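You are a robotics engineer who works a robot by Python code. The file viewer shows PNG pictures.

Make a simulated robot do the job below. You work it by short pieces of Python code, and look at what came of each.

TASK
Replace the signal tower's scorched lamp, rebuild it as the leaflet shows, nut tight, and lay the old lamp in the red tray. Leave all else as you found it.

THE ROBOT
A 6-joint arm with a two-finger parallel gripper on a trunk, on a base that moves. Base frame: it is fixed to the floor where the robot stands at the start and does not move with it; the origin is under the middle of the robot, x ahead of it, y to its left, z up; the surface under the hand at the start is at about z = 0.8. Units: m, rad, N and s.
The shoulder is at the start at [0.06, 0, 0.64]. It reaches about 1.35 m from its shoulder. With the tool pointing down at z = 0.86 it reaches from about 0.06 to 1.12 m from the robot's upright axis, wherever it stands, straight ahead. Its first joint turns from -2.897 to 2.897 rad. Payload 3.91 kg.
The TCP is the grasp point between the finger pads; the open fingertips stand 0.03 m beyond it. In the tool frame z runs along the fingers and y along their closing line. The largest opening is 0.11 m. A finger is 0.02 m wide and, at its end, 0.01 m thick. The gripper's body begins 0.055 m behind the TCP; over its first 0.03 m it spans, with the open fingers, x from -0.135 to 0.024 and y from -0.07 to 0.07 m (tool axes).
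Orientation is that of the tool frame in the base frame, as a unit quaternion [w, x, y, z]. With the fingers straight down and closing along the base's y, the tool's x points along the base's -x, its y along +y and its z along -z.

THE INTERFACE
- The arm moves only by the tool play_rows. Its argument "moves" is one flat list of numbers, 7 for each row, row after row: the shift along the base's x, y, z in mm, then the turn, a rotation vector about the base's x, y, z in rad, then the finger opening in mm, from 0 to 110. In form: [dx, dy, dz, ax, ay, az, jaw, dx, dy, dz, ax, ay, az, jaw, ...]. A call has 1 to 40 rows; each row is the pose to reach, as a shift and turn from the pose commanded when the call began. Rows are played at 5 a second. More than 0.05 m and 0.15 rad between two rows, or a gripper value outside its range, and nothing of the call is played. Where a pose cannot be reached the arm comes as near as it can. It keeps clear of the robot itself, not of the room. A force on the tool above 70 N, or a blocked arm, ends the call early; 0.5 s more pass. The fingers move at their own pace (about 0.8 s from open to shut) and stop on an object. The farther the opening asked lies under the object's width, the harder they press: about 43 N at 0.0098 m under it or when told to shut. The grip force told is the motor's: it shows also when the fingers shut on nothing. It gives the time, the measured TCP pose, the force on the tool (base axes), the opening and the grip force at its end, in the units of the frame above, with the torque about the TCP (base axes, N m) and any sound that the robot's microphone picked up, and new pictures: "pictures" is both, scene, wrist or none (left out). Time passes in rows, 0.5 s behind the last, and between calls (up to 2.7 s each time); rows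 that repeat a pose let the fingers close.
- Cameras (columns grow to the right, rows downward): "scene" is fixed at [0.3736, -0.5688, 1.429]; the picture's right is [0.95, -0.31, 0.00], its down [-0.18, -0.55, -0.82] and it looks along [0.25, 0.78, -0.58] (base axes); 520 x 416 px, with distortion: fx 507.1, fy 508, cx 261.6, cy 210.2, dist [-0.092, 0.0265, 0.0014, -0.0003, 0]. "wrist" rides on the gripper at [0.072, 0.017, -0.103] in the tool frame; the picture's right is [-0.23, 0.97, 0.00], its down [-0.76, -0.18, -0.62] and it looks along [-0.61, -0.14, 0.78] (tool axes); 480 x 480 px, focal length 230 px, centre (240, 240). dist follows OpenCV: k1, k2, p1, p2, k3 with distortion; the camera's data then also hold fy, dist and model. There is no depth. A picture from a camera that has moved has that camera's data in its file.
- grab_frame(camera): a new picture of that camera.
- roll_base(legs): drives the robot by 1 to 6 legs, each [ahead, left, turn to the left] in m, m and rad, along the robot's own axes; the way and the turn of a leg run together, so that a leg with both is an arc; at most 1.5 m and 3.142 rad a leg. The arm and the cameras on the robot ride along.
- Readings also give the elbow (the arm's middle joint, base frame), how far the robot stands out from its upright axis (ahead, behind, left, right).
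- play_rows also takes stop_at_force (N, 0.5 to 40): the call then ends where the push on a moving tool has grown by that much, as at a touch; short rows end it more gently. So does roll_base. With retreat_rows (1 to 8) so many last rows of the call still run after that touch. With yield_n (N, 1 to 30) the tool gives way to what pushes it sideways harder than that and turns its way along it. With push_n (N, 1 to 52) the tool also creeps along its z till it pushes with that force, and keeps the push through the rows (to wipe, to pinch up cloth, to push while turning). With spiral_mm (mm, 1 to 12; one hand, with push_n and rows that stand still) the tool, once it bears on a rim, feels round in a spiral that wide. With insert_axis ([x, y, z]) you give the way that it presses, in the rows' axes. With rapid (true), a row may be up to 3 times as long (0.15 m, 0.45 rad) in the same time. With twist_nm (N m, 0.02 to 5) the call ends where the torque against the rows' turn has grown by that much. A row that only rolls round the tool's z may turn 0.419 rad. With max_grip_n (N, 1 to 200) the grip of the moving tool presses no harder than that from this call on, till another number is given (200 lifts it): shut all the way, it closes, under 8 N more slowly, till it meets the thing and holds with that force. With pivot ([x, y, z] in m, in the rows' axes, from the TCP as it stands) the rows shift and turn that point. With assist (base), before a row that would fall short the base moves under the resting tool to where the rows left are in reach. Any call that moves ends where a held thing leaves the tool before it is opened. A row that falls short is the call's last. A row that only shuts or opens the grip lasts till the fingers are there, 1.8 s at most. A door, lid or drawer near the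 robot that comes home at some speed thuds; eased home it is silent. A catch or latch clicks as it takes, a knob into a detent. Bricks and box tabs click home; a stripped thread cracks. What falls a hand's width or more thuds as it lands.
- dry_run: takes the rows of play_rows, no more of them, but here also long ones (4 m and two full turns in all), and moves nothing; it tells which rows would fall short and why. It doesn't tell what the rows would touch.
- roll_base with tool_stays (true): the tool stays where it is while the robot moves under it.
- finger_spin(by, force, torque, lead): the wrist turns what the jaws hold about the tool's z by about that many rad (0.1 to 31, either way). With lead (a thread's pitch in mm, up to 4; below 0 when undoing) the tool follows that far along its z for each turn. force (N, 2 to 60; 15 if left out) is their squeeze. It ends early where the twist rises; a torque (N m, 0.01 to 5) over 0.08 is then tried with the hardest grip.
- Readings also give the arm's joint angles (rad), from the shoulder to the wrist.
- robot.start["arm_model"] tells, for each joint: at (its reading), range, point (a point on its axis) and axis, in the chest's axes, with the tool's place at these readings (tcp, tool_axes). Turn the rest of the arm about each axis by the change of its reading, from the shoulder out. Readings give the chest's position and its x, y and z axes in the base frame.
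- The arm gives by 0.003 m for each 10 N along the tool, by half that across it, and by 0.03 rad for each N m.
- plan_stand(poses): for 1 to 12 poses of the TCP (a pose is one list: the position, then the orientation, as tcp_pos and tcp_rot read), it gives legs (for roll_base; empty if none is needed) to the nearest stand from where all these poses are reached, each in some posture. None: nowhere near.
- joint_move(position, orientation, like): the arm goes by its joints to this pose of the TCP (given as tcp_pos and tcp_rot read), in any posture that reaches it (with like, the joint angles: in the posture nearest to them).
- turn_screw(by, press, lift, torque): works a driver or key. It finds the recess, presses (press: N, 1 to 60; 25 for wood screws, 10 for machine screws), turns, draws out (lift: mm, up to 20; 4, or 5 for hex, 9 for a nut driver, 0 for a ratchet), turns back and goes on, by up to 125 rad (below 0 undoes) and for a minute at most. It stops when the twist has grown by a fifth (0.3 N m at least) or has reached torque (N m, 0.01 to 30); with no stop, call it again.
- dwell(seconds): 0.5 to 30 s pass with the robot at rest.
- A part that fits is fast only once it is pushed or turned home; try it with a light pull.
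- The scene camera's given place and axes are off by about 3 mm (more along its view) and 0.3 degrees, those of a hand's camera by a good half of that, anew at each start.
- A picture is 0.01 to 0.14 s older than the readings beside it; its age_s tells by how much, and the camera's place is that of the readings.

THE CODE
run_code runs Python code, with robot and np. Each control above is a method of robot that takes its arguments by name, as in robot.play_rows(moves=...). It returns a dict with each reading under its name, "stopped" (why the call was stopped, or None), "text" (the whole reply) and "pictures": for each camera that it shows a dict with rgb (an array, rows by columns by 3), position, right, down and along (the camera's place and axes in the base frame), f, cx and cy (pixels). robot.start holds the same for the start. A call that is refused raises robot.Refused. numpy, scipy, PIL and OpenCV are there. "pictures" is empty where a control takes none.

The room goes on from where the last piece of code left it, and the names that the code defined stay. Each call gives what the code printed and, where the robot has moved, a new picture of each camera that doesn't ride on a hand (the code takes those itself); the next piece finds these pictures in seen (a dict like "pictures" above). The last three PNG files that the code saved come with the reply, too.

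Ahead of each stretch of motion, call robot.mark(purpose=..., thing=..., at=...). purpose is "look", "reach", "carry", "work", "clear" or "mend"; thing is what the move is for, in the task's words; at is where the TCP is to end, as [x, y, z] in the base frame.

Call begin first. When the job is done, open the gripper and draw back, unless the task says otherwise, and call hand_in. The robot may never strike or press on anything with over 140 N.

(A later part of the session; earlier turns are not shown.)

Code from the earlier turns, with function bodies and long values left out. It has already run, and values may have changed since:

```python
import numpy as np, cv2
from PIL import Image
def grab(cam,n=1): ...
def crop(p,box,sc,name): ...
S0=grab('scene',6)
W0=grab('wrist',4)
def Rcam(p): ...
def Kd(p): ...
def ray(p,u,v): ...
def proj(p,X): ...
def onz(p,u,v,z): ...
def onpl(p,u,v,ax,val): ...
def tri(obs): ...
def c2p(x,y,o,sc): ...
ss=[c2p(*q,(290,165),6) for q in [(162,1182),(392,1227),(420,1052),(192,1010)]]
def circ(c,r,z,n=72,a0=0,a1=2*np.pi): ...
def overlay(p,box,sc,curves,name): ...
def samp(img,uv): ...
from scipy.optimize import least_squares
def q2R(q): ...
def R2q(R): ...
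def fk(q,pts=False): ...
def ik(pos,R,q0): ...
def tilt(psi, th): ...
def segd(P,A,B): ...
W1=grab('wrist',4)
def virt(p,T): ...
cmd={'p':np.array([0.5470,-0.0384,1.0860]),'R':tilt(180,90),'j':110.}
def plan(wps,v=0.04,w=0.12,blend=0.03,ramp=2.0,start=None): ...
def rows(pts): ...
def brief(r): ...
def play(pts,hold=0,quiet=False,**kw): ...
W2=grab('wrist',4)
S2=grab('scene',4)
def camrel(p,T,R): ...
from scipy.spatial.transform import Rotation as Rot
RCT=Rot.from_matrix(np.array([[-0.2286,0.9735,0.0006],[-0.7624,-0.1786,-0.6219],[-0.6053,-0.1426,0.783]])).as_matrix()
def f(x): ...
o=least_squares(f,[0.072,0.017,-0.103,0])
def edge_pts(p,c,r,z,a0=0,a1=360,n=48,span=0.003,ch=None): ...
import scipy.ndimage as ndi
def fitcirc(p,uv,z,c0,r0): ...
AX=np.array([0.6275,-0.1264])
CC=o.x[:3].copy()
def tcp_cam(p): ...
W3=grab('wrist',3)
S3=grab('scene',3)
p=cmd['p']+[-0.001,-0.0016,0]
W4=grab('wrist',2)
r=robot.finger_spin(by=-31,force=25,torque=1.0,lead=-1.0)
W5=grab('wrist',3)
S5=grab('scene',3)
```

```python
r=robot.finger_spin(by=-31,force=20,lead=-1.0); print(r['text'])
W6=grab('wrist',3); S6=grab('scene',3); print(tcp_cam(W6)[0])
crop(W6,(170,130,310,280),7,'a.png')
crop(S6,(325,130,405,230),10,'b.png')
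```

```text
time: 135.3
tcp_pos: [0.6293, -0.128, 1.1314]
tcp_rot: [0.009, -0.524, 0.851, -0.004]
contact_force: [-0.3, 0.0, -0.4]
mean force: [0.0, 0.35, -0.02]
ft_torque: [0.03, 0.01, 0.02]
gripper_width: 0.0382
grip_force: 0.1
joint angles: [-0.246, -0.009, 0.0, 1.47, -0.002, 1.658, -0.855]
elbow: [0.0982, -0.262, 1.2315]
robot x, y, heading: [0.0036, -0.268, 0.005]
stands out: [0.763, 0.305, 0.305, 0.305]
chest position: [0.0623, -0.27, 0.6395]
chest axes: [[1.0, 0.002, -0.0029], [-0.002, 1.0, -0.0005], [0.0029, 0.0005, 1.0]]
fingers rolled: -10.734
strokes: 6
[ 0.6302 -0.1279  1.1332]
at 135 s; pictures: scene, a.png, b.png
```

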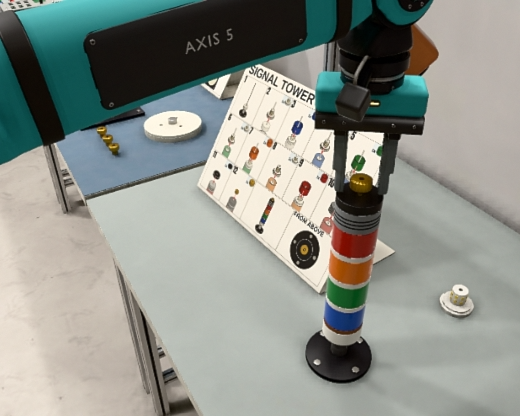

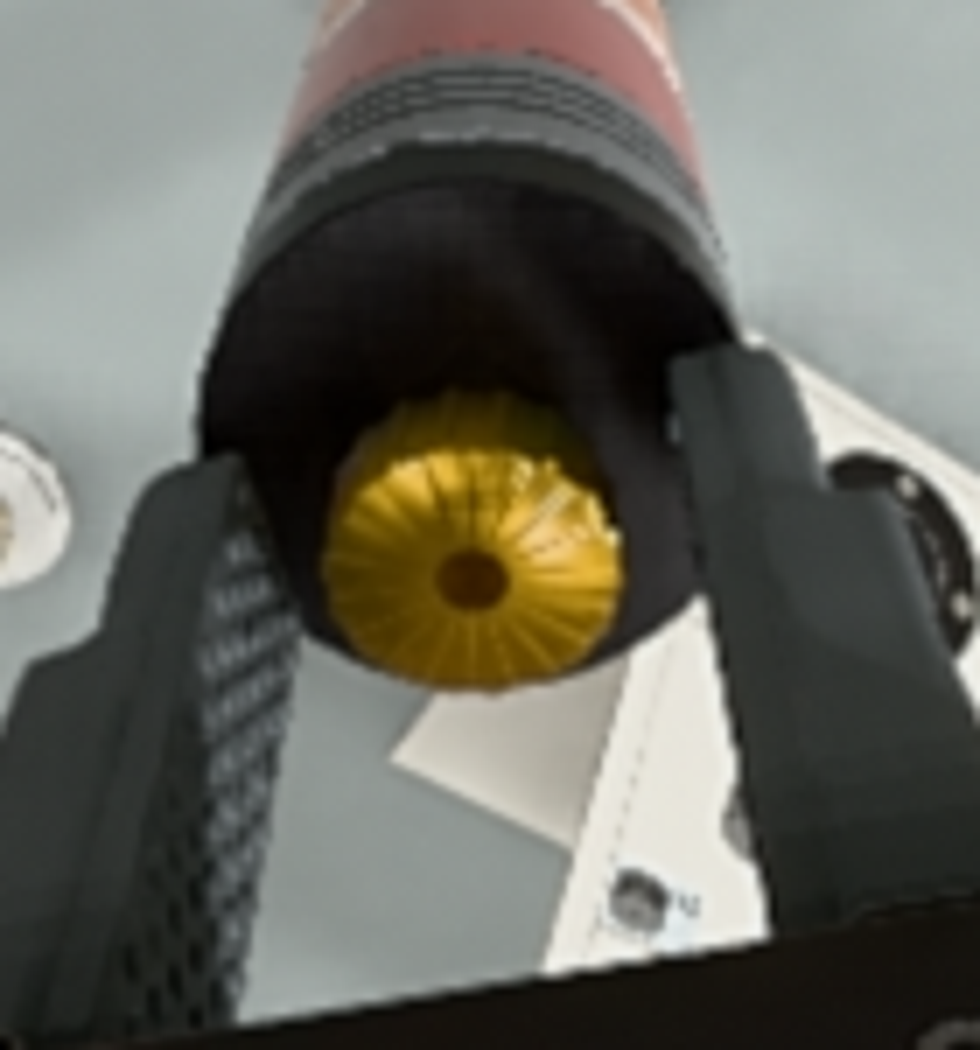

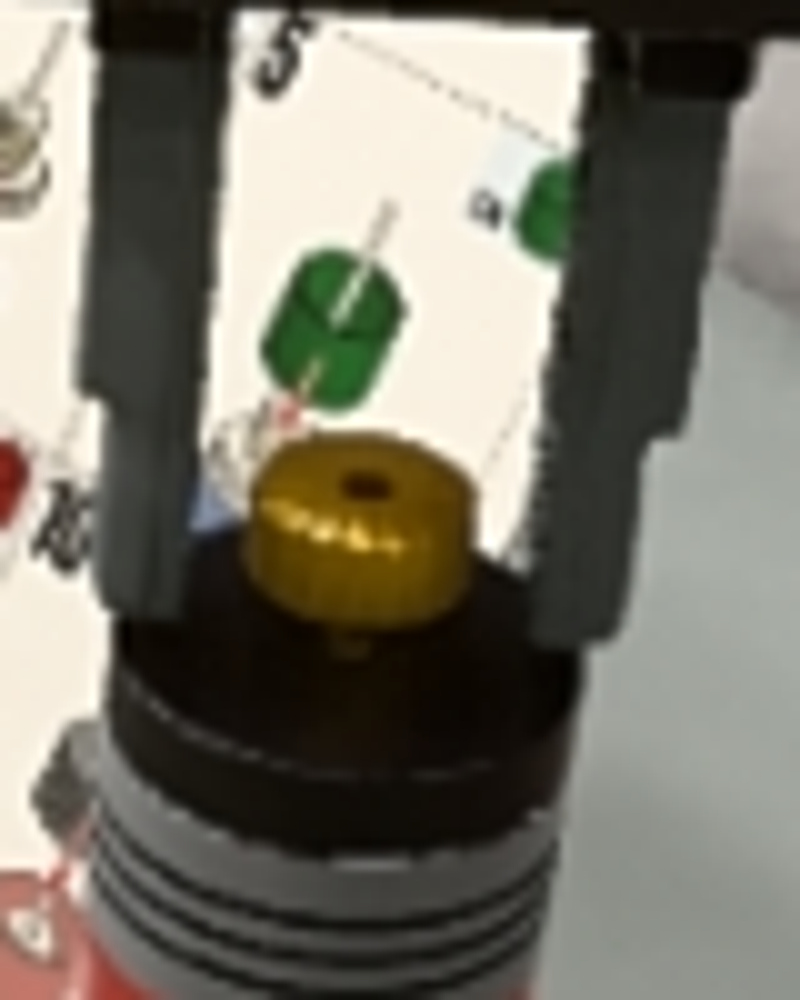

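```python
print({k:v for k,v in r.items() if k not in('text','pictures')})
S6=grab('scene',10)
def gam(p,g=0.5): return (255*(p['rgb']/255.)**g).astype(np.uint8)
A=[np.array(crop(gam(s),(340,168,382,212),14,'t.png')) for s in (S2,S5,S6)]
Image.fromarray(np.hstack(A)).save('a.png')
A=[np.array(crop(gam(s,0.7),(205,175,270,240),9,'t.png')) for s in (W3,W5,W6)]
Image.fromarray(np.hstack(A)).save('b.png')
import os; os.remove('t.png')
for W,uv in [(W3,(458,589)),(W5,(472,586)),(W6,(473,580))]:
    print([onz(W,*c2p(*uv,(170,130),7),z) for z in (1.112,1.114,1.116)])
print(tri([(W6,*c2p(473,580,(170,130),7)),(W5,*c2p(472,586,(170,130),7))]))
```

```text
{'stopped': None, 'time': 135.3, 'tcp_pos': [0.6293, -0.128, 1.1314], 'tcp_rot': [0.009, -0.524, 0.851, -0.004], 'contact_force': [-0.3, 0.0, -0.4], 'mean force': [0.0, 0.35, -0.02], 'ft_torque': [0.03, 0.01, 0.02], 'gripper_width': 0.0382, 'grip_force': 0.1, 'joint angles': [-0.246, -0.009, 0.0, 1.47, -0.002, 1.658, -0.855], 'elbow': [0.0982, -0.262, 1.2315], 'robot x, y, heading': [0.0036, -0.268, 0.005], 'stands out': [0.763, 0.305, 0.305, 0.305], 'chest position': [0.0623, -0.27, 0.6395], 'chest axes': [[1.0, 0.002, -0.0029], [-0.002, 1.0, -0.0005], [0.0029, 0.0005, 1.0]], 'fingers rolled': -10.734, 'strokes': 6}
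[array([ 0.628 , -0.1255,  1.112 ]), array([ 0.6276, -0.1243,  1.114 ]), array([ 0.6272, -0.1232,  1.116 ])]
[array([ 0.6299, -0.1236,  1.112 ]), array([ 0.631 , -0.1242,  1.114 ]), array([ 0.632 , -0.1248,  1.116 ])]
[array([ 0.6327, -0.1257,  1.112 ]), array([ 0.6318, -0.1266,  1.114 ]), array([ 0.631 , -0.1275,  1.116 ])]
(array([ 0.6316, -0.1255,  1.1144]), [array([1.34, 1.36]), array([ 1.42, -1.33])])
at 135 s; pictures: a.png, b.png
```

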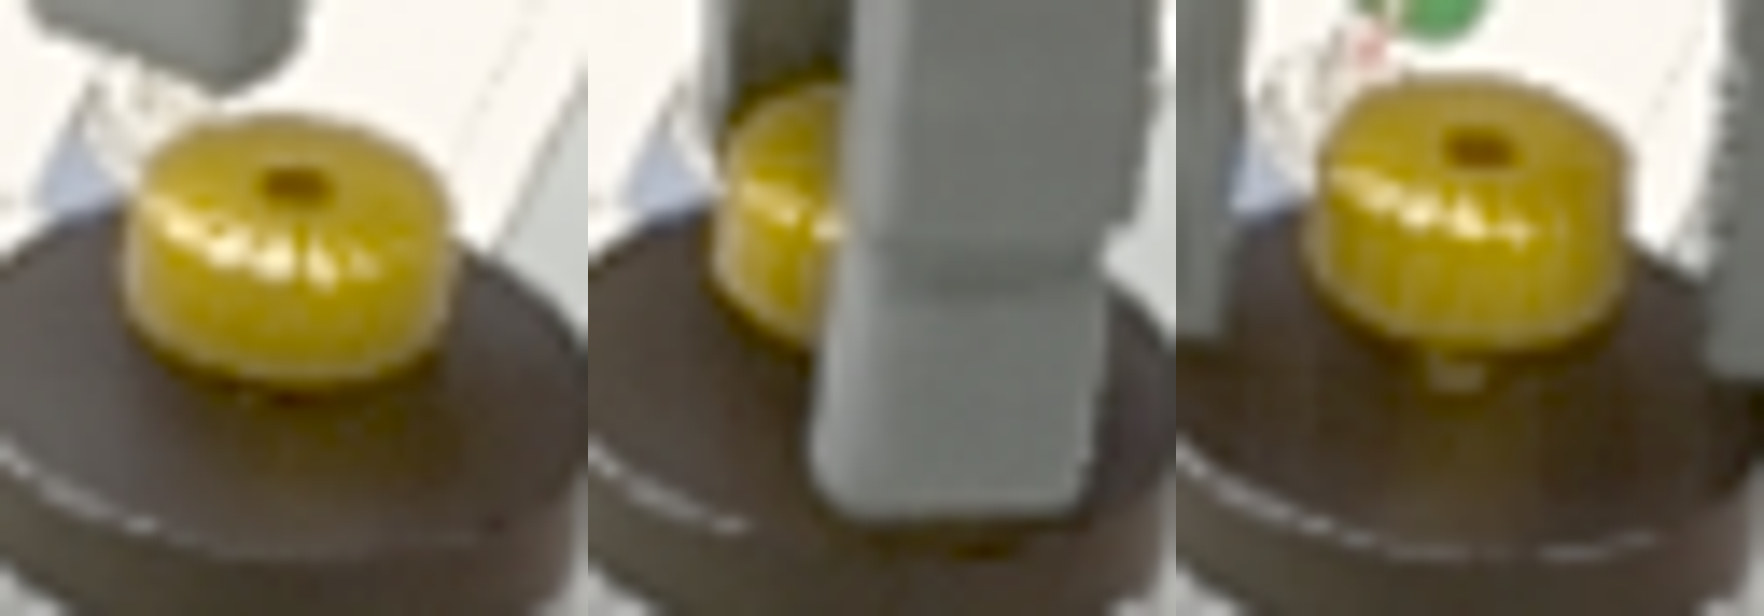

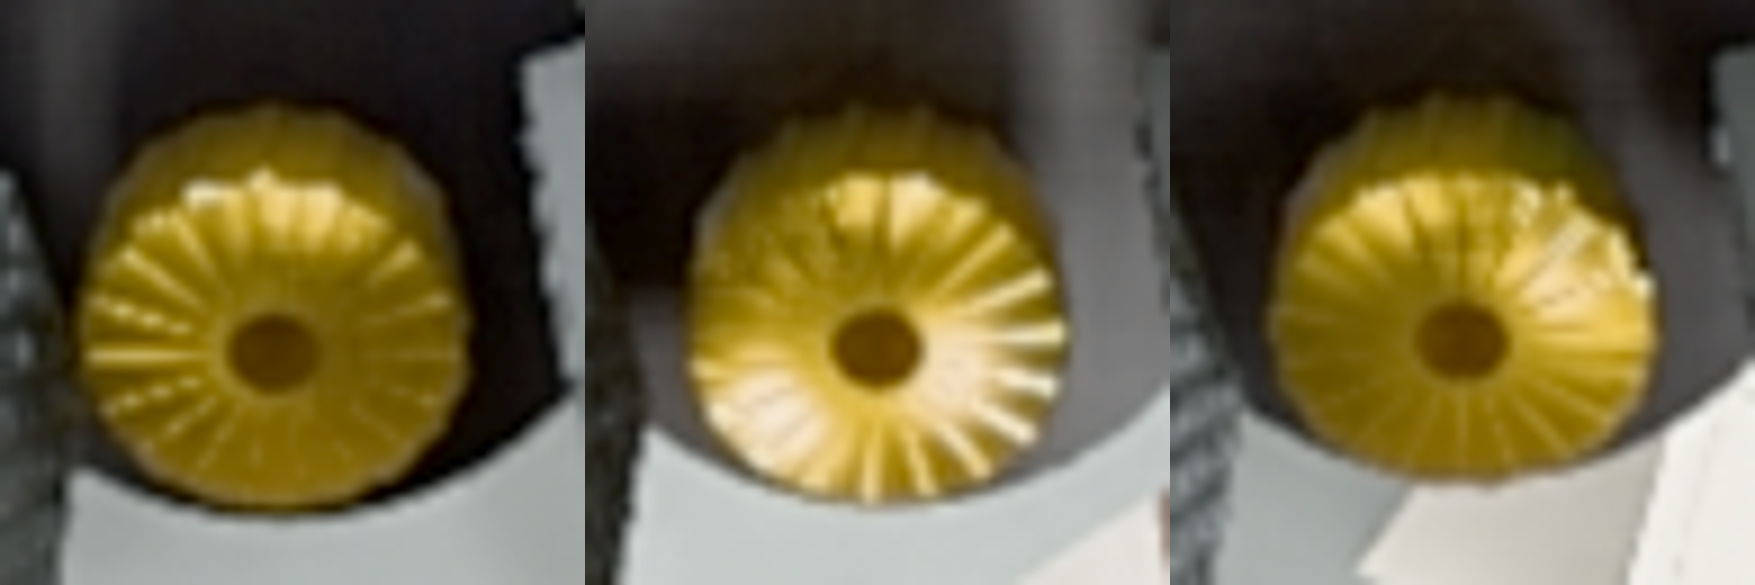

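```python
def head(p): x=tcp_cam(p)[1].as_matrix()[:,0]; return np.degrees(np.arctan2(x[1],x[0]))
CE=[]
for W,c in [(W2,(0.628,-0.1267)),(W3,(0.628,-0.1267)),(W5,(0.630,-0.124)),(W6,(0.632,-0.126))]:
    h=head(W)
    G=dict(W);G['rgb']=gam(W,0.6)
    uv=np.vstack([edge_pts(G,c,0.0275,1.0925,h-55,h+45,n=30,span=0.002),edge_pts(G,c,0.0275,1.0925,h+140,h+150,n=3,span=0.002),edge_pts(G,c,0.0275,1.0925,h+205,h+215,n=3,span=0.002)]) if W is not W2 else edge_pts(G,c,0.0275,1.0925,h+80,h+280,span=0.002)
    CE.append((W,uv)); print(round(h),fitcirc(W,uv,1.0925,c,0.0275),tcp_cam(W)[0])
crop(W5,(0,0,480,480),2,'a.png');crop(W6,(0,0,480,480),2,'b.png')
```

```text
125 (array([ 0.628 , -0.1264,  0.0278]), np.float64(9.276888973727693e-05)) [ 0.6272 -0.1298  1.1725]
125 (array([ 0.6279, -0.1264,  0.0276]), np.float64(0.00022412714801100034)) [ 0.6293 -0.1247  1.1274]
-14 (array([ 0.6303, -0.1235,  0.0279]), np.float64(0.00018881900339028784)) [ 0.6311 -0.1247  1.1303]
-117 (array([ 0.6318, -0.1269,  0.0281]), np.float64(0.00011866934682834909)) [ 0.6302 -0.1279  1.1332]
at 135 s; pictures: a.png, b.png
```

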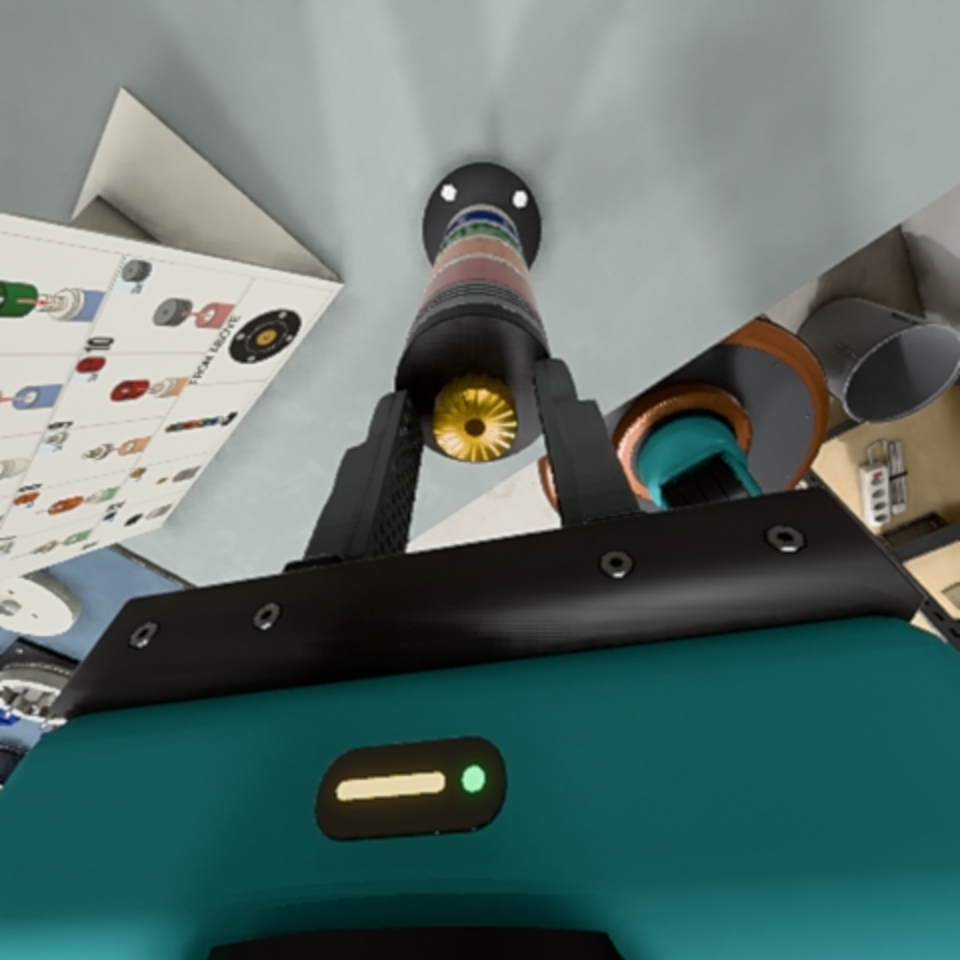

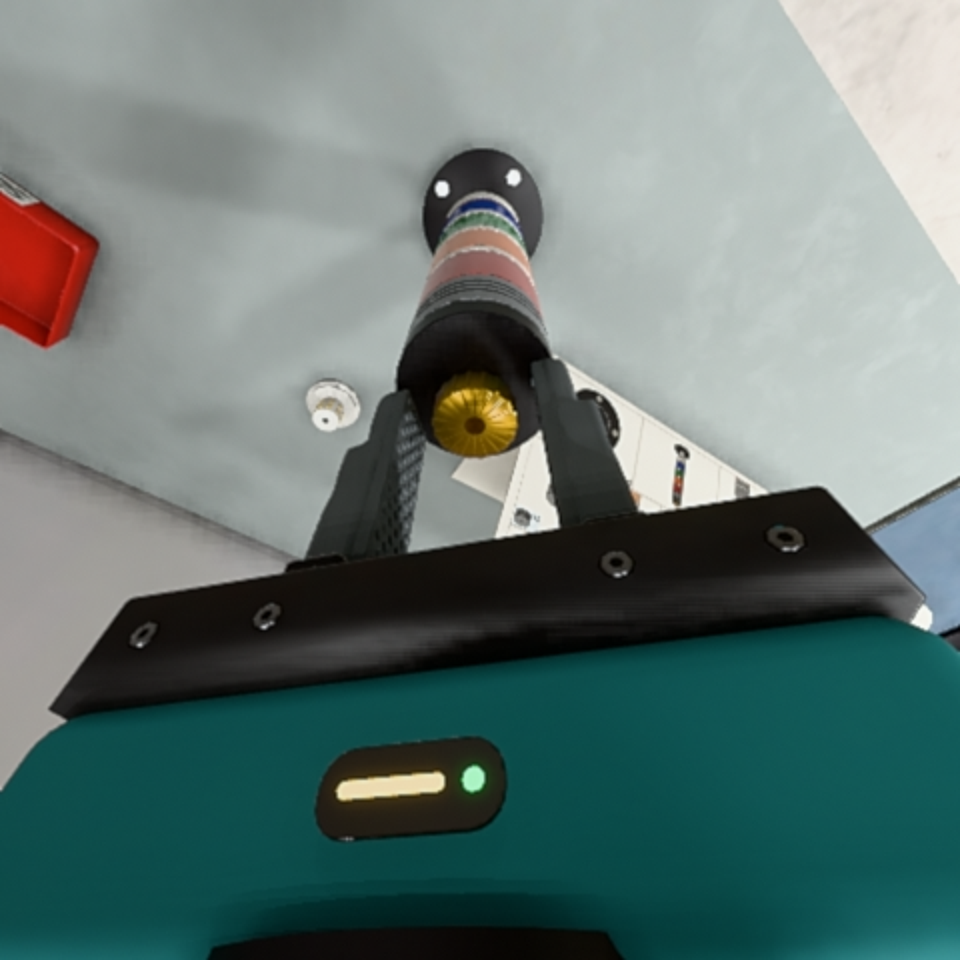

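```python
def blob(p,u,v,rad=4,dark=False):
    g=p['rgb'].astype(float).mean(2)
    for _ in range(3):
        x0,y0=int(round(u)),int(round(v)); s=g[y0-rad:y0+rad+1,x0-rad:x0+rad+1]; s=-s if dark else s
        w_=np.clip((s-s.min())/(s.max()-s.min())-0.4,0,0.25); yy,xx=np.mgrid[y0-rad:y0+rad+1,x0-rad:x0+rad+1]; w_=w_*(np.hypot(xx-u,yy-v)<=rad+.3)
        u,v=(w_*xx).sum()/w_.sum(),(w_*yy).sum()/w_.sum()
    return u,v
SC=np.array([[0.5886,-0.1355,.8125],[0.6185,-0.0879,.8125],[0.666,-0.1173,.8125],[0.6365,-0.165,.8125]])
OBS=[]
for W,ids in [(W0,[0,1,2]),(W1,[0,1]),(W2,[0,1,2]),(W3,[1]),(W5,[2,3]),(W6,[0,3])]:
    for i in ids:
        u,v=proj(W,SC[i]+([0.003,0,0] if W is W6 else [0.002,0.003,0] if W is W5 else 0))[0]; q=blob(W,u,v); OBS.append((W,i,q)); print(i,np.round((u,v),1),np.round(q,1))
OBS+=[(W2,4,blob(W2,362.5,146.9,2,True)),(W6,4,blob(W6,162.5,209.5,2,True))]
print(OBS[-2][2],OBS[-1][2])
def corr(p,x):
    q=dict(p); Rc=Rcam(p); q['position']=p['position']+Rc.T@x[:3]; R2=Rot.from_rotvec(x[3:6]).as_matrix()@Rc
    q['right'],q['down'],q['along']=R2; return q
def res(x):
    c=x[6:8];rs,a,zs_,zc,rc=x[8:13];sp=x[13:16]
    P=[np.r_[c+rs*np.array([np.cos(a-k*np.pi/2),np.sin(a-k*np.pi/2)]),zs_] for k in range(4)]+[sp]
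    e=[]
    for W,i,q in OBS: e+=list((proj(corr(W,x),P[i])[0]-q)/0.3)
    for W,uv in CE:
        Wc=corr(W,x); e+=[(np.linalg.norm(onz(Wc,u,v,zc)[:2]-c)-rc)/0.0006 for u,v in uv[::2]]
    e+=list((x[:3])/0.002)+list(x[3:6]/0.004)
    return np.array(e)
o=least_squares(res,np.r_[np.zeros(6),0.63,-0.126,0.04,np.radians(193),0.8125,1.0925,0.0278,0.865,-0.096,0.838],loss='soft_l1',x_scale=0.001)
print(o.x); print(o.fun[:2*len(OBS)]*0.3); MC=o.x[:6].copy()
Jm=o.jac; print(np.sqrt(np.diag(np.linalg.inv(Jm.T@Jm))))
print('tool offset after correction',CC-RCT.T@MC[:3]*0, 'given-pose offset + corr',np.array([0.0737,0.0170,-0.1044])+RCT.T@MC[:3])
```

```text
0 [ 49.9 196.1] [ 49.9 196.1]
1 [ 83.2 204.9] [ 83.8 204.5]
2 [ 85.5 227.9] [ 85.4 228.3]
0 [188.5 163.7] [188.3 163.6]
1 [221.  174.4] [220.8 173.9]
0 [217.2 104.5] [217.5 104.3]
1 [243.3  81.8] [243.5  81.6]
2 [261.5 112.3] [261.5 112.5]
1 [242.5  88. ] [242.5  86.7]
2 [224.4  97.8] [224.   95.9]
3 [259.8 100.8] [259.6  99.2]
0 [257.4  88.9] [256.4  88.3]
3 [221.8  94.9] [220.6  94. ]
(np.float64(362.56080035374754), np.float64(146.951359717002)) (np.float64(162.25805028672255), np.float64(209.71901191001325))
[ 0.0015  0.0013  0.0014 -0.0039 -0.0027 -0.0001  0.6298 -0.1257  0.0402  3.368   0.8085  1.0951  0.0272  0.8641 -0.0947  0.8344]
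[ 0.1479 -0.1932 -0.1914  0.2327  0.267  -0.3053 -0.2095  0.149  -0.0327  0.6203 -0.3518 -0.199  -0.1909 -0.3618  0.1033 -0.2357  0.1257  0.493  -0.0238
 -0.1069  0.0888 -0.0421  0.1034  0.0706  0.0447  0.1627 -0.0028 -0.0035 -0.0041  0.0025]
[0.0003 0.0019 0.0022 0.003  0.001  0.0011 0.0001 0.0001 0.0002 0.005  0.0028 0.003  0.0003 0.0019 0.0005 0.0041]
tool offset after correction [ 0.0722  0.0187 -0.1047] given-pose offset + corr [ 0.0715  0.0181 -0.1041]
at 135 s; pictures: none, as the robot has not moved
```

```python
AX=o.x[6:8].copy()
RCT=Rot.from_rotvec(MC[3:6]).as_matrix()@RCT
o2=least_squares(f,[0.072,0.017,-0.103,0]);CC=o2.x[:3].copy();print(o2.x)
def wgrab(n=3): return corr(grab('wrist',n),MC)
for W in (W3,W4,W5,W6): print(tcp_cam(corr(W,MC))[0])
cmd.update(p=np.array([0.6300,-0.1270,1.1322]),R=tilt(-116.7,90),j=38.)
robot.mark(purpose='carry',thing="signal tower's nut",at=[0.56,0.04,0.835])
p=cmd['p'].copy()
r=play([(p,cmd['R'],19)],hold=2)
r=play([(p+[0,0,dz],cmd['R'],19) for dz in (0.003,0.007,0.012,0.017,0.022)],stop_at_force=6)
S7=grab('scene',6); W7=wgrab()
crop(gam(S7,0.6),(330,140,395,215),14,'a.png'); crop(gam(W7,0.7),(170,130,310,280),7,'b.png')
```

```text
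[ 0.0718  0.0182 -0.105   0.001 ]
[ 0.6317 -0.1253  1.1268]
[ 0.6296 -0.1265  1.1268]
[ 0.6289 -0.1258  1.1298]
[ 0.6296 -0.1256  1.1327]
t 136.3 stop None tcp [0.6285, -0.1261, 1.1337] err mm [-1.5  0.9  1.5] rot err [ 0.003 -0.02  -0.001] F [0.2, 0.6, 0.4] T [-0.01, -0.01, 0.0] w 0.0241 g 21.6
    mean force: [0.12, 0.2, 0.22]
    joint angles: [-0.246, -0.009, 0.0, 1.468, -0.002, 1.662, -0.855]
    joints allow a turn about the tool's z of: [3.84, -2.094]
t 137.8 stop None tcp [0.6284, -0.1269, 1.156] err mm [-1.6  0.1  1.8] rot err [ 0.003 -0.02  -0.001] F [0.9, 0.1, -1.2] T [-0.02, -0.01, -0.01] w 0.0241 g 21.2
    joint angles: [-0.246, -0.002, 0.0, 1.419, -0.002, 1.702, -0.857]
    joints allow a turn about the tool's z of: [3.84, -2.094]
at 138 s; pictures: scene, a.png, b.png
```

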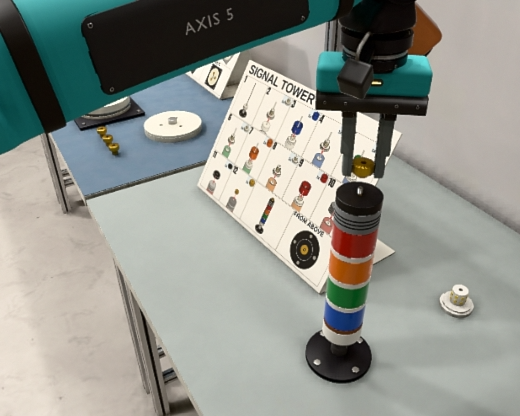

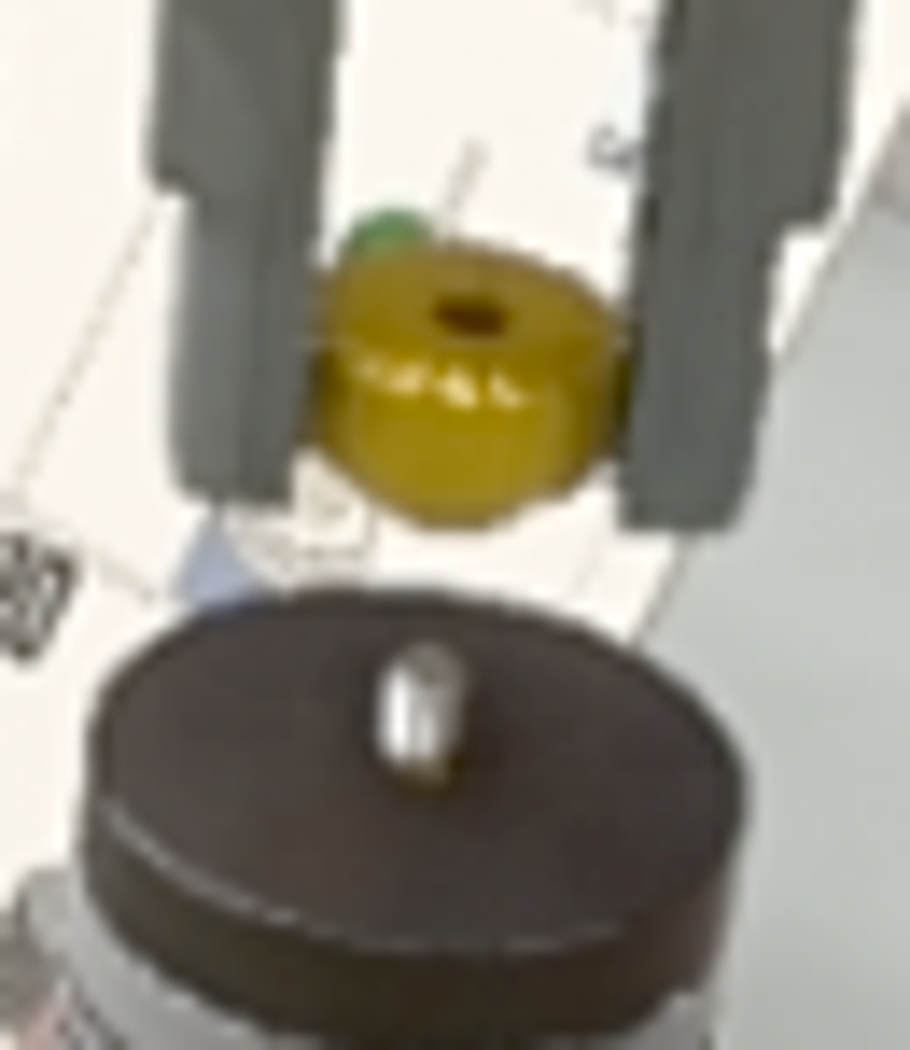

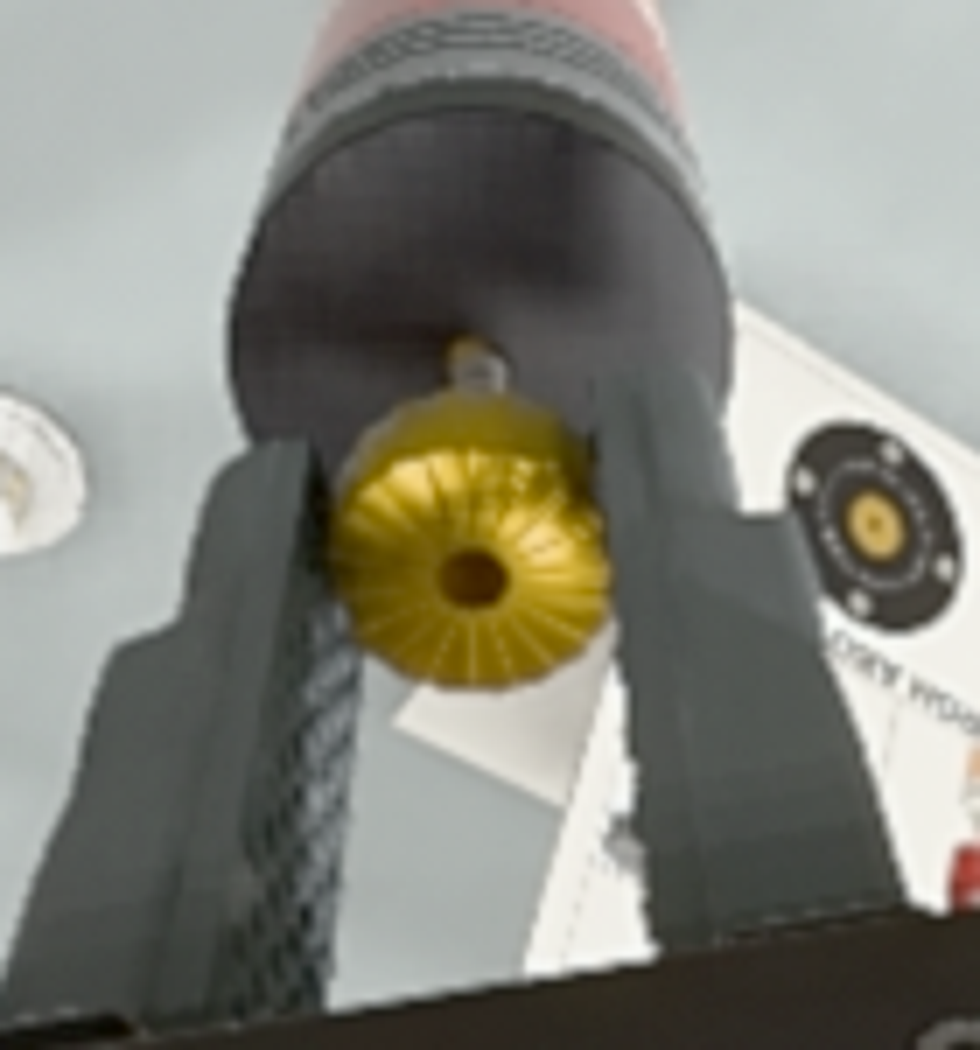

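```python
def sync(W=None):
    W=W or wgrab(1); p,R=tcp_cam(W); d=(p-cmd['p'])*1000; dr=(R*cmd['R'].inv()).as_rotvec(); cmd.update(p=p,R=R); return d.round(1),dr.round(4)
print(sync(W7))
W6c=corr(W6,MC)
for nm,uv in [('tray near-left',(99,243)),('tray far-left',(48,347)),('tray front',(0,172))]:
    print(nm,[onz(W6c,uv[0]/2-.5,uv[1]/2-.5,z) for z in (0.82,0.83)])
print('edge',onz(W6c,389,0,0.8),onz(W6c,479,143,0.8))
PARK={'nut':np.array([0.715,-0.37])}
robot.mark(purpose='carry',thing="signal tower's nut",at=[0.715,-0.37,0.835])
Rn=tilt(165,90)
r=play(plan([((0.66,-0.22,1.165),tilt(-135,90)),((0.715,-0.37,0.99),tilt(175,90)),((0.715,-0.37,0.850),Rn)],blend=0.07))
r=play([(np.array([0.715,-0.37,z]),Rn,19) for z in np.arange(0.846,0.826,-0.003)],stop_at_force=2.5)
W=wgrab(); print(tcp_cam(W)[0]); crop(W,(0,0,480,480),2,'a.png')
```

```text
(array([-1.4,  2.5, -0.2]), array([ 0.0061, -0.0199,  0.0011]))
tray near-left [array([ 0.8818, -0.3193,  0.82  ]), array([ 0.8745, -0.316 ,  0.83  ])]
tray far-left [array([ 1.0138, -0.3118,  0.82  ]), array([ 1.0033, -0.3087,  0.83  ])]
tray front [array([ 0.8888, -0.3889,  0.82  ]), array([ 0.8814, -0.3839,  0.83  ])]
edge [ 0.3977 -0.1002  0.8   ] [0.3325 0.1885 0.8   ]
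t 142.1 stop None tcp [0.716, -0.3745, 0.8513] err mm [ 1.  -4.5  1.3] rot err [-0.002  0.002  0.005] F [0.8, -0.1, -1.2] T [-0.01, -0.02, -0.01] w 0.0241 g 21.5
    joint angles: [0.157, 0.152, 0.0, 1.799, -0.002, 1.189, 0.103]
    joints allow a turn about the tool's z of: [2.793, -2.967]
t 144.2 stop stopped in row 7: the force on the tool changed by as much as was asked; the commanded pose now lies on the row's line, as far along as the tool got tcp [0.7168, -0.3732, 0.835] err mm [0. 0. 0.] rot err [0. 0. 0.] F [0.7, -0.1, 1.2] T [0.0, -0.01, -0.01] w 0.0241 g 21.3
    joint angles: [0.155, 0.161, 0.0, 1.822, -0.002, 1.157, 0.105]
    joints allow a turn about the tool's z of: [2.793, -2.967]
    stopped in row 7: the force on the tool changed by as much as was asked; the commanded pose now lies on the row's line, as far along as the tool got
[ 0.7145 -0.3737  0.8329]
at 144 s; pictures: scene, a.png
```

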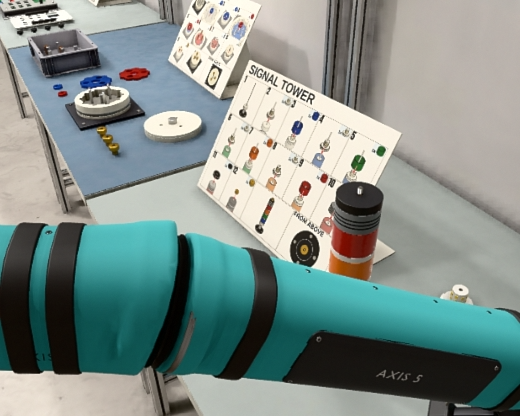

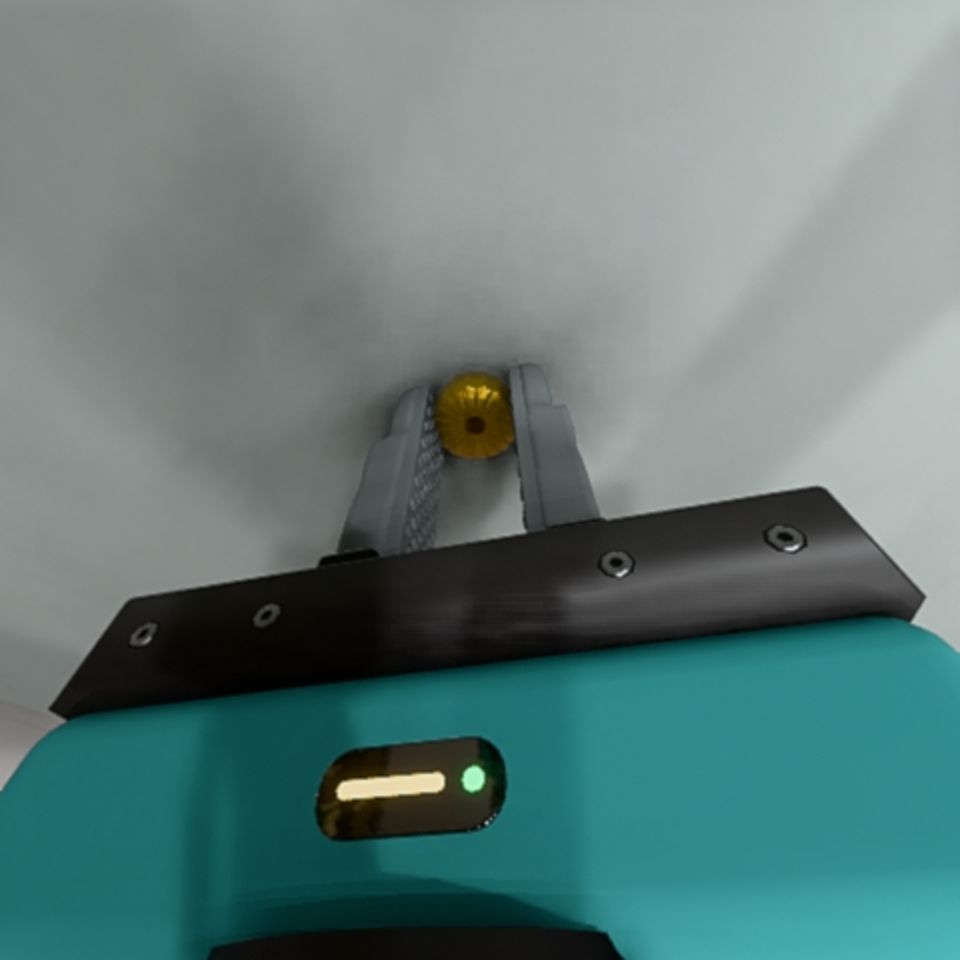

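```python
Wn=W
def toolpt(W,P): p,R=tcp_cam(W); return p+R.apply(P)
SO=[]
for i,k in zip(range(4),[0,3,2,1]): SO.append(('scr',k,blob(S0,*ss[i],3) if i<2 else ss[i]))
FT=[(corr(W1,MC),(0.01,-0.064,0.03),c2p(533,1117,(170,0),5)),(corr(W1,MC),(0.01,0.056,0.03),c2p(392,870,(170,0),5)),(corr(W0,MC),(0.01,0.056,0.03),c2p(470,697,(140,0),7)),
    (corr(W2,MC),(0.01,0.026,0.03),c2p(430,378,(325,110),10)),(W7,(0.01,0.013,0.03),c2p(290,506,(330,140),14)),(W7,(0.01,-0.013,0.03),c2p(620,528,(330,140),14)),
    (corr(W6,MC),(0.01,0.020,0.03),c2p(183,622,(325,130),10)),(corr(W6,MC),(0.01,-0.020,0.03),c2p(530,643,(325,130),10))]
def res2(y):
    Sc=corr(S0,y); x=o.x; c=x[6:8]; rs,a=x[8:10]; e=[]
    for _,k,q in SO: e+=list(proj(Sc,np.r_[c+rs*np.array([np.cos(a-k*np.pi/2),np.sin(a-k*np.pi/2)]),y[6]])[0]-q)
    for W,P,q in FT: e+=list(proj(Sc,toolpt(W,P))[0]-q)
    e+=list(proj(Sc,np.r_[x[13:15]+(y[7]-x[15])*np.array([-0.5,0.02]),y[7]])[0]-c2p(428,236,(425,270),12))
    e+=list(proj(Sc,np.r_[c,y[8]])[0]-c2p(361,712,(325,110),10))
    return np.r_[np.array(e)/0.5,y[:3]/0.005,y[3:6]/0.006,(y[6]-0.8085)/0.003]
o3=least_squares(res2,np.r_[np.zeros(6),0.8085,0.835,1.113],x_scale=0.001); print(o3.x,(o3.fun*0.5).round(1)); MS=o3.x[:6].copy()
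Sc=corr(S0,MS); d=Sc['position'][:2]-AX; d/=np.linalg.norm(d)
zs=np.arange(0.85,1.105,0.00025); P=np.c_[np.full(len(zs),AX[0]+0.0275*d[0]),np.full(len(zs),AX[1]+0.0275*d[1]),zs]
c=samp(cv2.GaussianBlur(gam(S0,0.6).astype(np.float32),(0,0),0.6),proj(Sc,P)); g=ndi.gaussian_filter1d(np.linalg.norm(np.gradient(c,axis=0),axis=1),3)
from scipy.signal import find_peaks
print(zs[find_peaks(g,height=1.0,distance=12)[0]])
S7c=corr(S7,MS)
overlay(dict(S7c,rgb=gam(S7,0.6)),(330,170,395,235),14,[circ(AX,0.0275,1.095),circ(AX,0.0275,1.083),circ(AX,0.003,1.103,24),circ(AX,0.003,1.095,24)],'a.png')
sp=o3.x[7]; SP=o.x[13:15]+(sp-o.x[15])*np.array([-0.5,0.02])
overlay(Sc,(425,270,490,330),14,[circ(SP,0.013,sp),circ(SP,0.013,sp-0.024),circ(SP,0.0275,sp-0.027),circ(SP,0.0275,sp-0.034)],'b.png')
```

```text
[-0.0035  0.0003  0.013   0.004   0.0034 -0.      0.8132  0.8404  1.1122] [-0.3  0.   0.2  0.4 -0.6 -0.2  0.6  0.   1.1  0.3  0.5 -0.1 -0.3 -0.1  0.8  1.  -1.  -0.3 -1.1 -0.3 -0.3 -0.6  0.3 -0.2 -0.   0.   0.3  0.  -0.3  0.   1.3
  0.3  0.3 -0.   0.8]
[0.8505 0.8592 0.8827 0.8895 0.9245 0.9335 0.968  0.977  1.0115 1.0205 1.055  1.0625 1.0697 1.0727 1.0827 1.0937 1.1037]
at 144 s; pictures: a.png, b.png
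```

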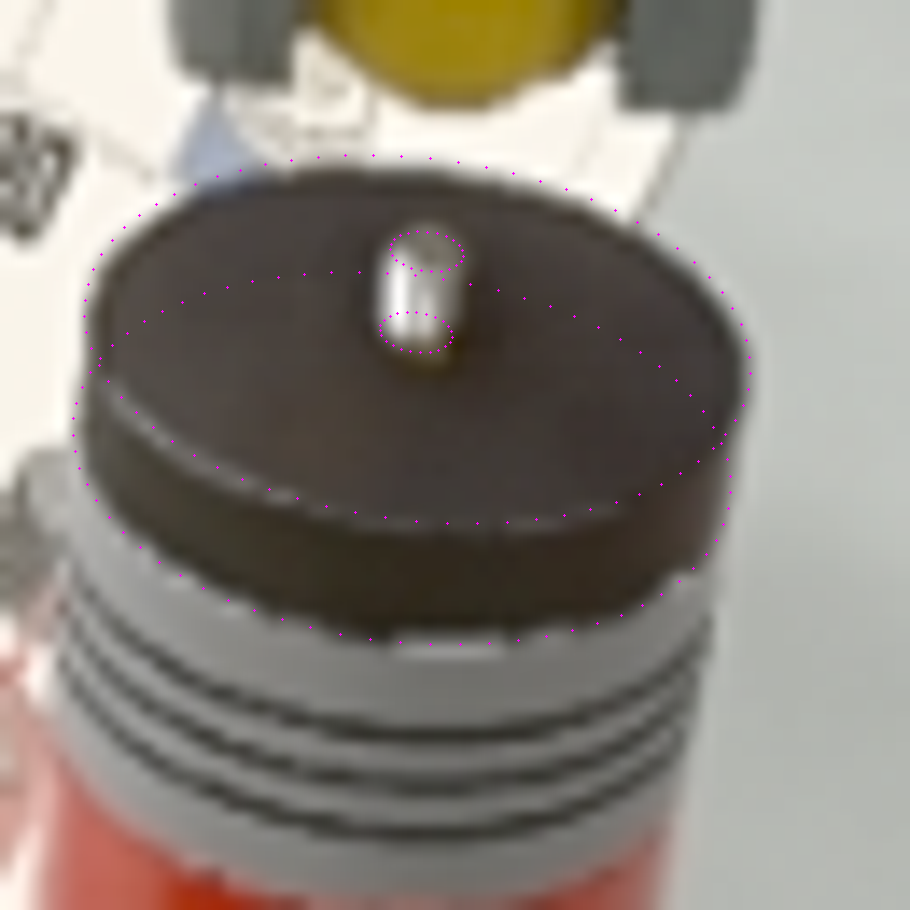

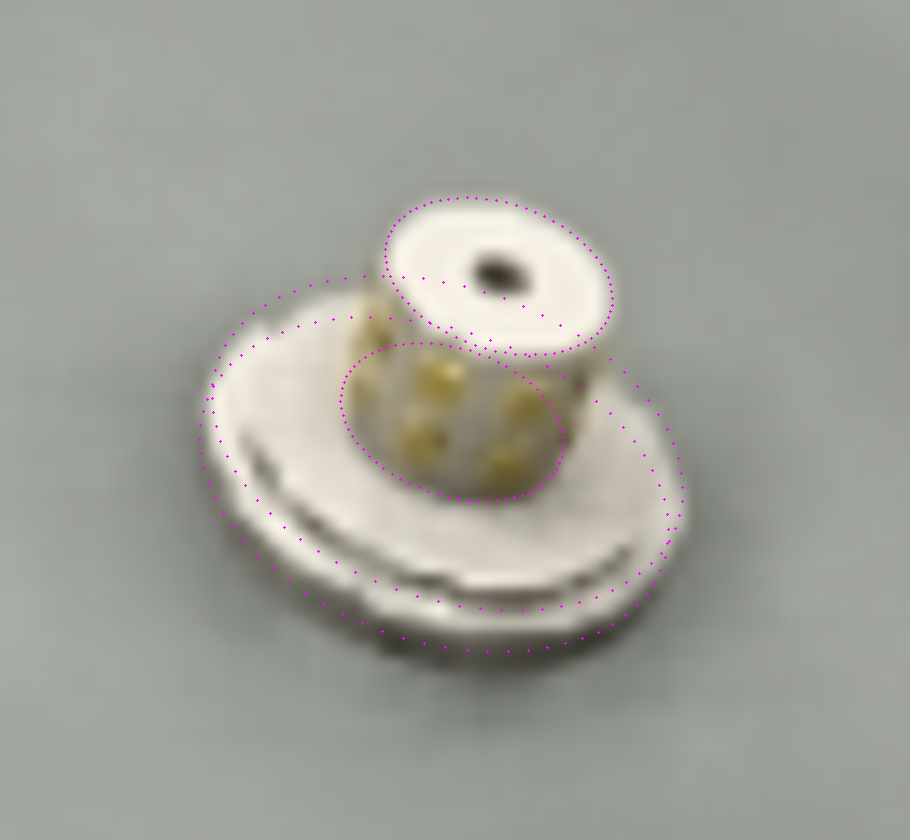

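```python
def play(pts,hold=0,quiet=False,**kw):
    pts=list(pts)+[pts[-1]]*hold
    for i in range(0,len(pts),40):
        c=pts[i:i+40]; c0=(cmd['p'].copy(),cmd['R'],cmd['j']); r=robot.play_rows(moves=rows(c),**kw)
        if r['stopped']:
            # commanded pose lies on the rows' line, as far as the tool got
            m=np.array(r['tcp_pos']); L=[c0]+c; best=None
            for a,b in zip(L[:-1],L[1:]):
                dd=b[0]-a[0]; t=np.clip(np.dot(m-a[0],dd)/max(np.dot(dd,dd),1e-12),0,1); q=a[0]+t*dd
                if best is None or np.linalg.norm(q-m)<best[0]: best=(np.linalg.norm(q-m),q,b[1],b[2])
            cmd.update(p=best[1],R=best[2],j=best[3]); brief(r); return r
        cmd.update(p=c[-1][0].copy(),R=c[-1][1],j=c[-1][2])
    if not quiet: brief(r)
    return r
def brief(r):
    print('t',r['time'],'STOP: '+r['stopped'][:90] if r['stopped'] else '','tcp',r['tcp_pos'],'err',((np.array(r['tcp_pos'])-cmd['p'])*1000).round(1),'F',r.get('mean force',r['contact_force']),'T',r['ft_torque'],'w',r['gripper_width'],'g',r['grip_force'],'q',np.round(r['joint angles'],2)[[0,1,3,4,5,6]])
    for l in r['text'].split('\n'):
        if not l.startswith(('time','tcp_','contact_force','ft_torque','gripper_width','grip_force','elbow','robot x','stands out','chest','joint','mean force','stopped in row')): print('   ',l)
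def err(W=None):
    W=W or wgrab(1); p,R=tcp_cam(W); return p-cmd['p'],(R*cmd['R'].inv()).as_rotvec()
def P3(xy,z): return np.array([xy[0],xy[1],z])
cmd.update(p=np.array([0.715,-0.37,0.8329]),R=Rn,j=19.)
print(err(Wn)); PARK['nut']=tcp_cam(Wn)[0].copy()
robot.mark(purpose='clear',thing="signal tower's nut",at=[0.715,-0.37,0.88])
r=play([(cmd['p'],Rn,40)],quiet=True)
robot.mark(purpose='reach',thing="signal tower's cap",at=[*AX,1.1155])
R_=tilt(115,90)
r=play(plan([((0.715,-0.37,0.93),Rn,44),((0.68,-0.27,1.16),tilt(140,90),62),(P3(AX,1.175),R_,72),(P3(AX,1.143),R_,72)],blend=0.06))
W=wgrab(); print(err(W)); crop(W,(0,0,480,480),2,'a.png')
```

```text
(array([-0.0005, -0.0037, -0.    ]), array([-0.0012, -0.0005,  0.0054]))
t 149.4  tcp [0.6319, -0.1292, 1.1463] err [ 2.1 -3.5  3.3] F [0.2, 0.2, -0.2] T [0.01, 0.01, 0.03] w 0.0715 g 0.0 q [-0.24  0.01  1.43 -0.    1.71  1.38]
(array([ 0.0012, -0.0042,  0.0008]), array([-0.0075,  0.0026, -0.0022]))
at 149 s; pictures: scene, a.png
```

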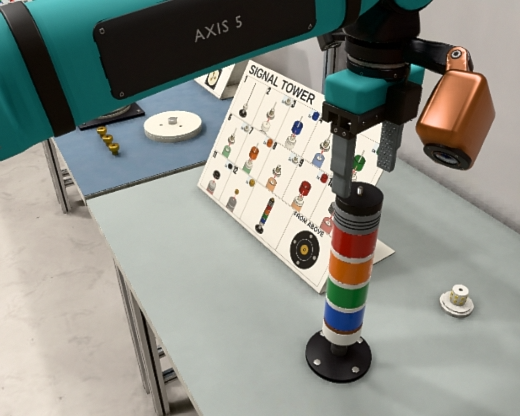

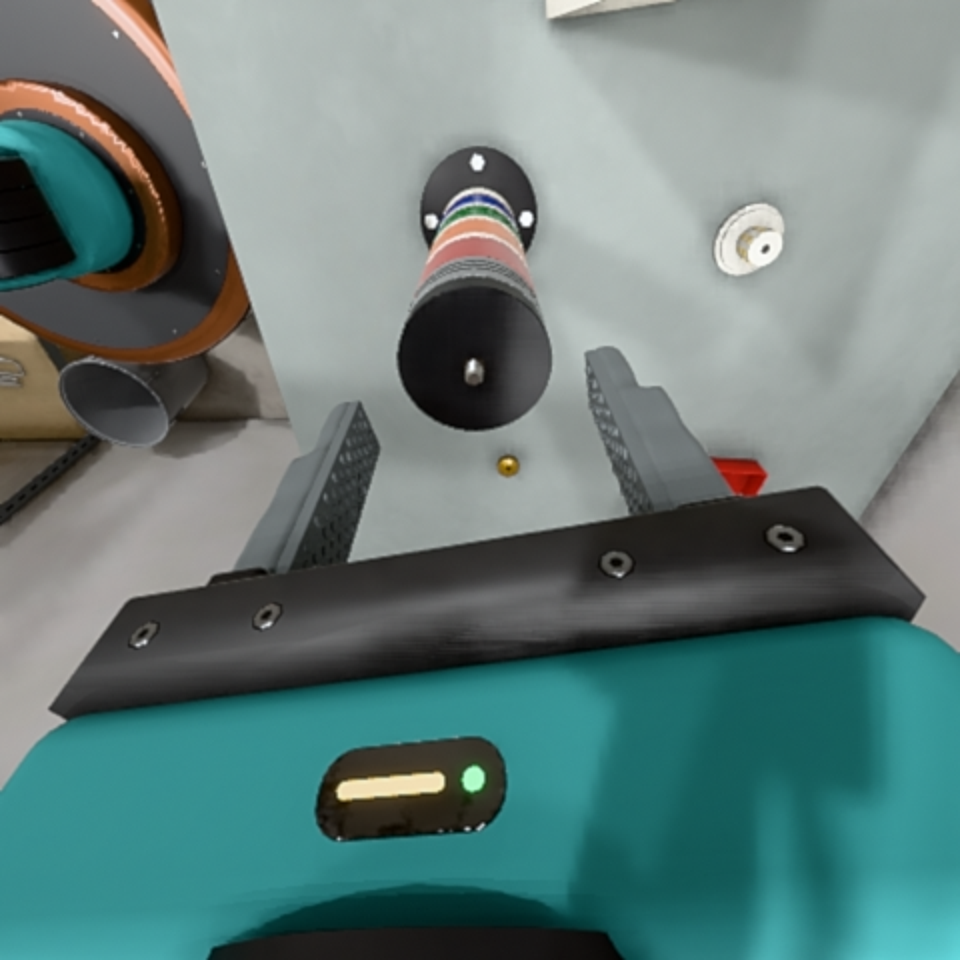

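```python
crop(gam(W,0.7),(220,168,254,202),24,'a.png')
Wcap=W
print('cap',fitcirc(W,edge_pts(W,AX,0.0275,1.094,195,395,span=0.002),1.094,AX,0.0275))
def shift(dp,dr=(0,0,0)):
    cmd['p']=cmd['p']+np.array(dp); cmd['R']=Rot.from_rotvec(dr)*cmd['R']
shift((0.0008,-0.004,0.0005),(-0.004,0.0015,0))
r=play(plan([(P3(AX,1.130),R_,68),(P3(AX,1.1155),R_,64)],v=0.025))
W=wgrab(); print(err(W))
```

```text
cap (array([ 0.6294, -0.1258,  0.0276]), np.float64(5.776748298345555e-05))
t 150.9  tcp [0.6299, -0.1244, 1.1155] err [0.1 1.3 0. ] F [0.0, 0.2, 0.8] T [-0.01, 0.03, -0.01] w 0.0639 g 0.0 q [-0.25 -0.    1.49  0.    1.65  1.39]
(array([-0.0004,  0.0001, -0.0009]), array([ 0.0004,  0.0002, -0.0038]))
at 151 s; pictures: scene, a.png
```

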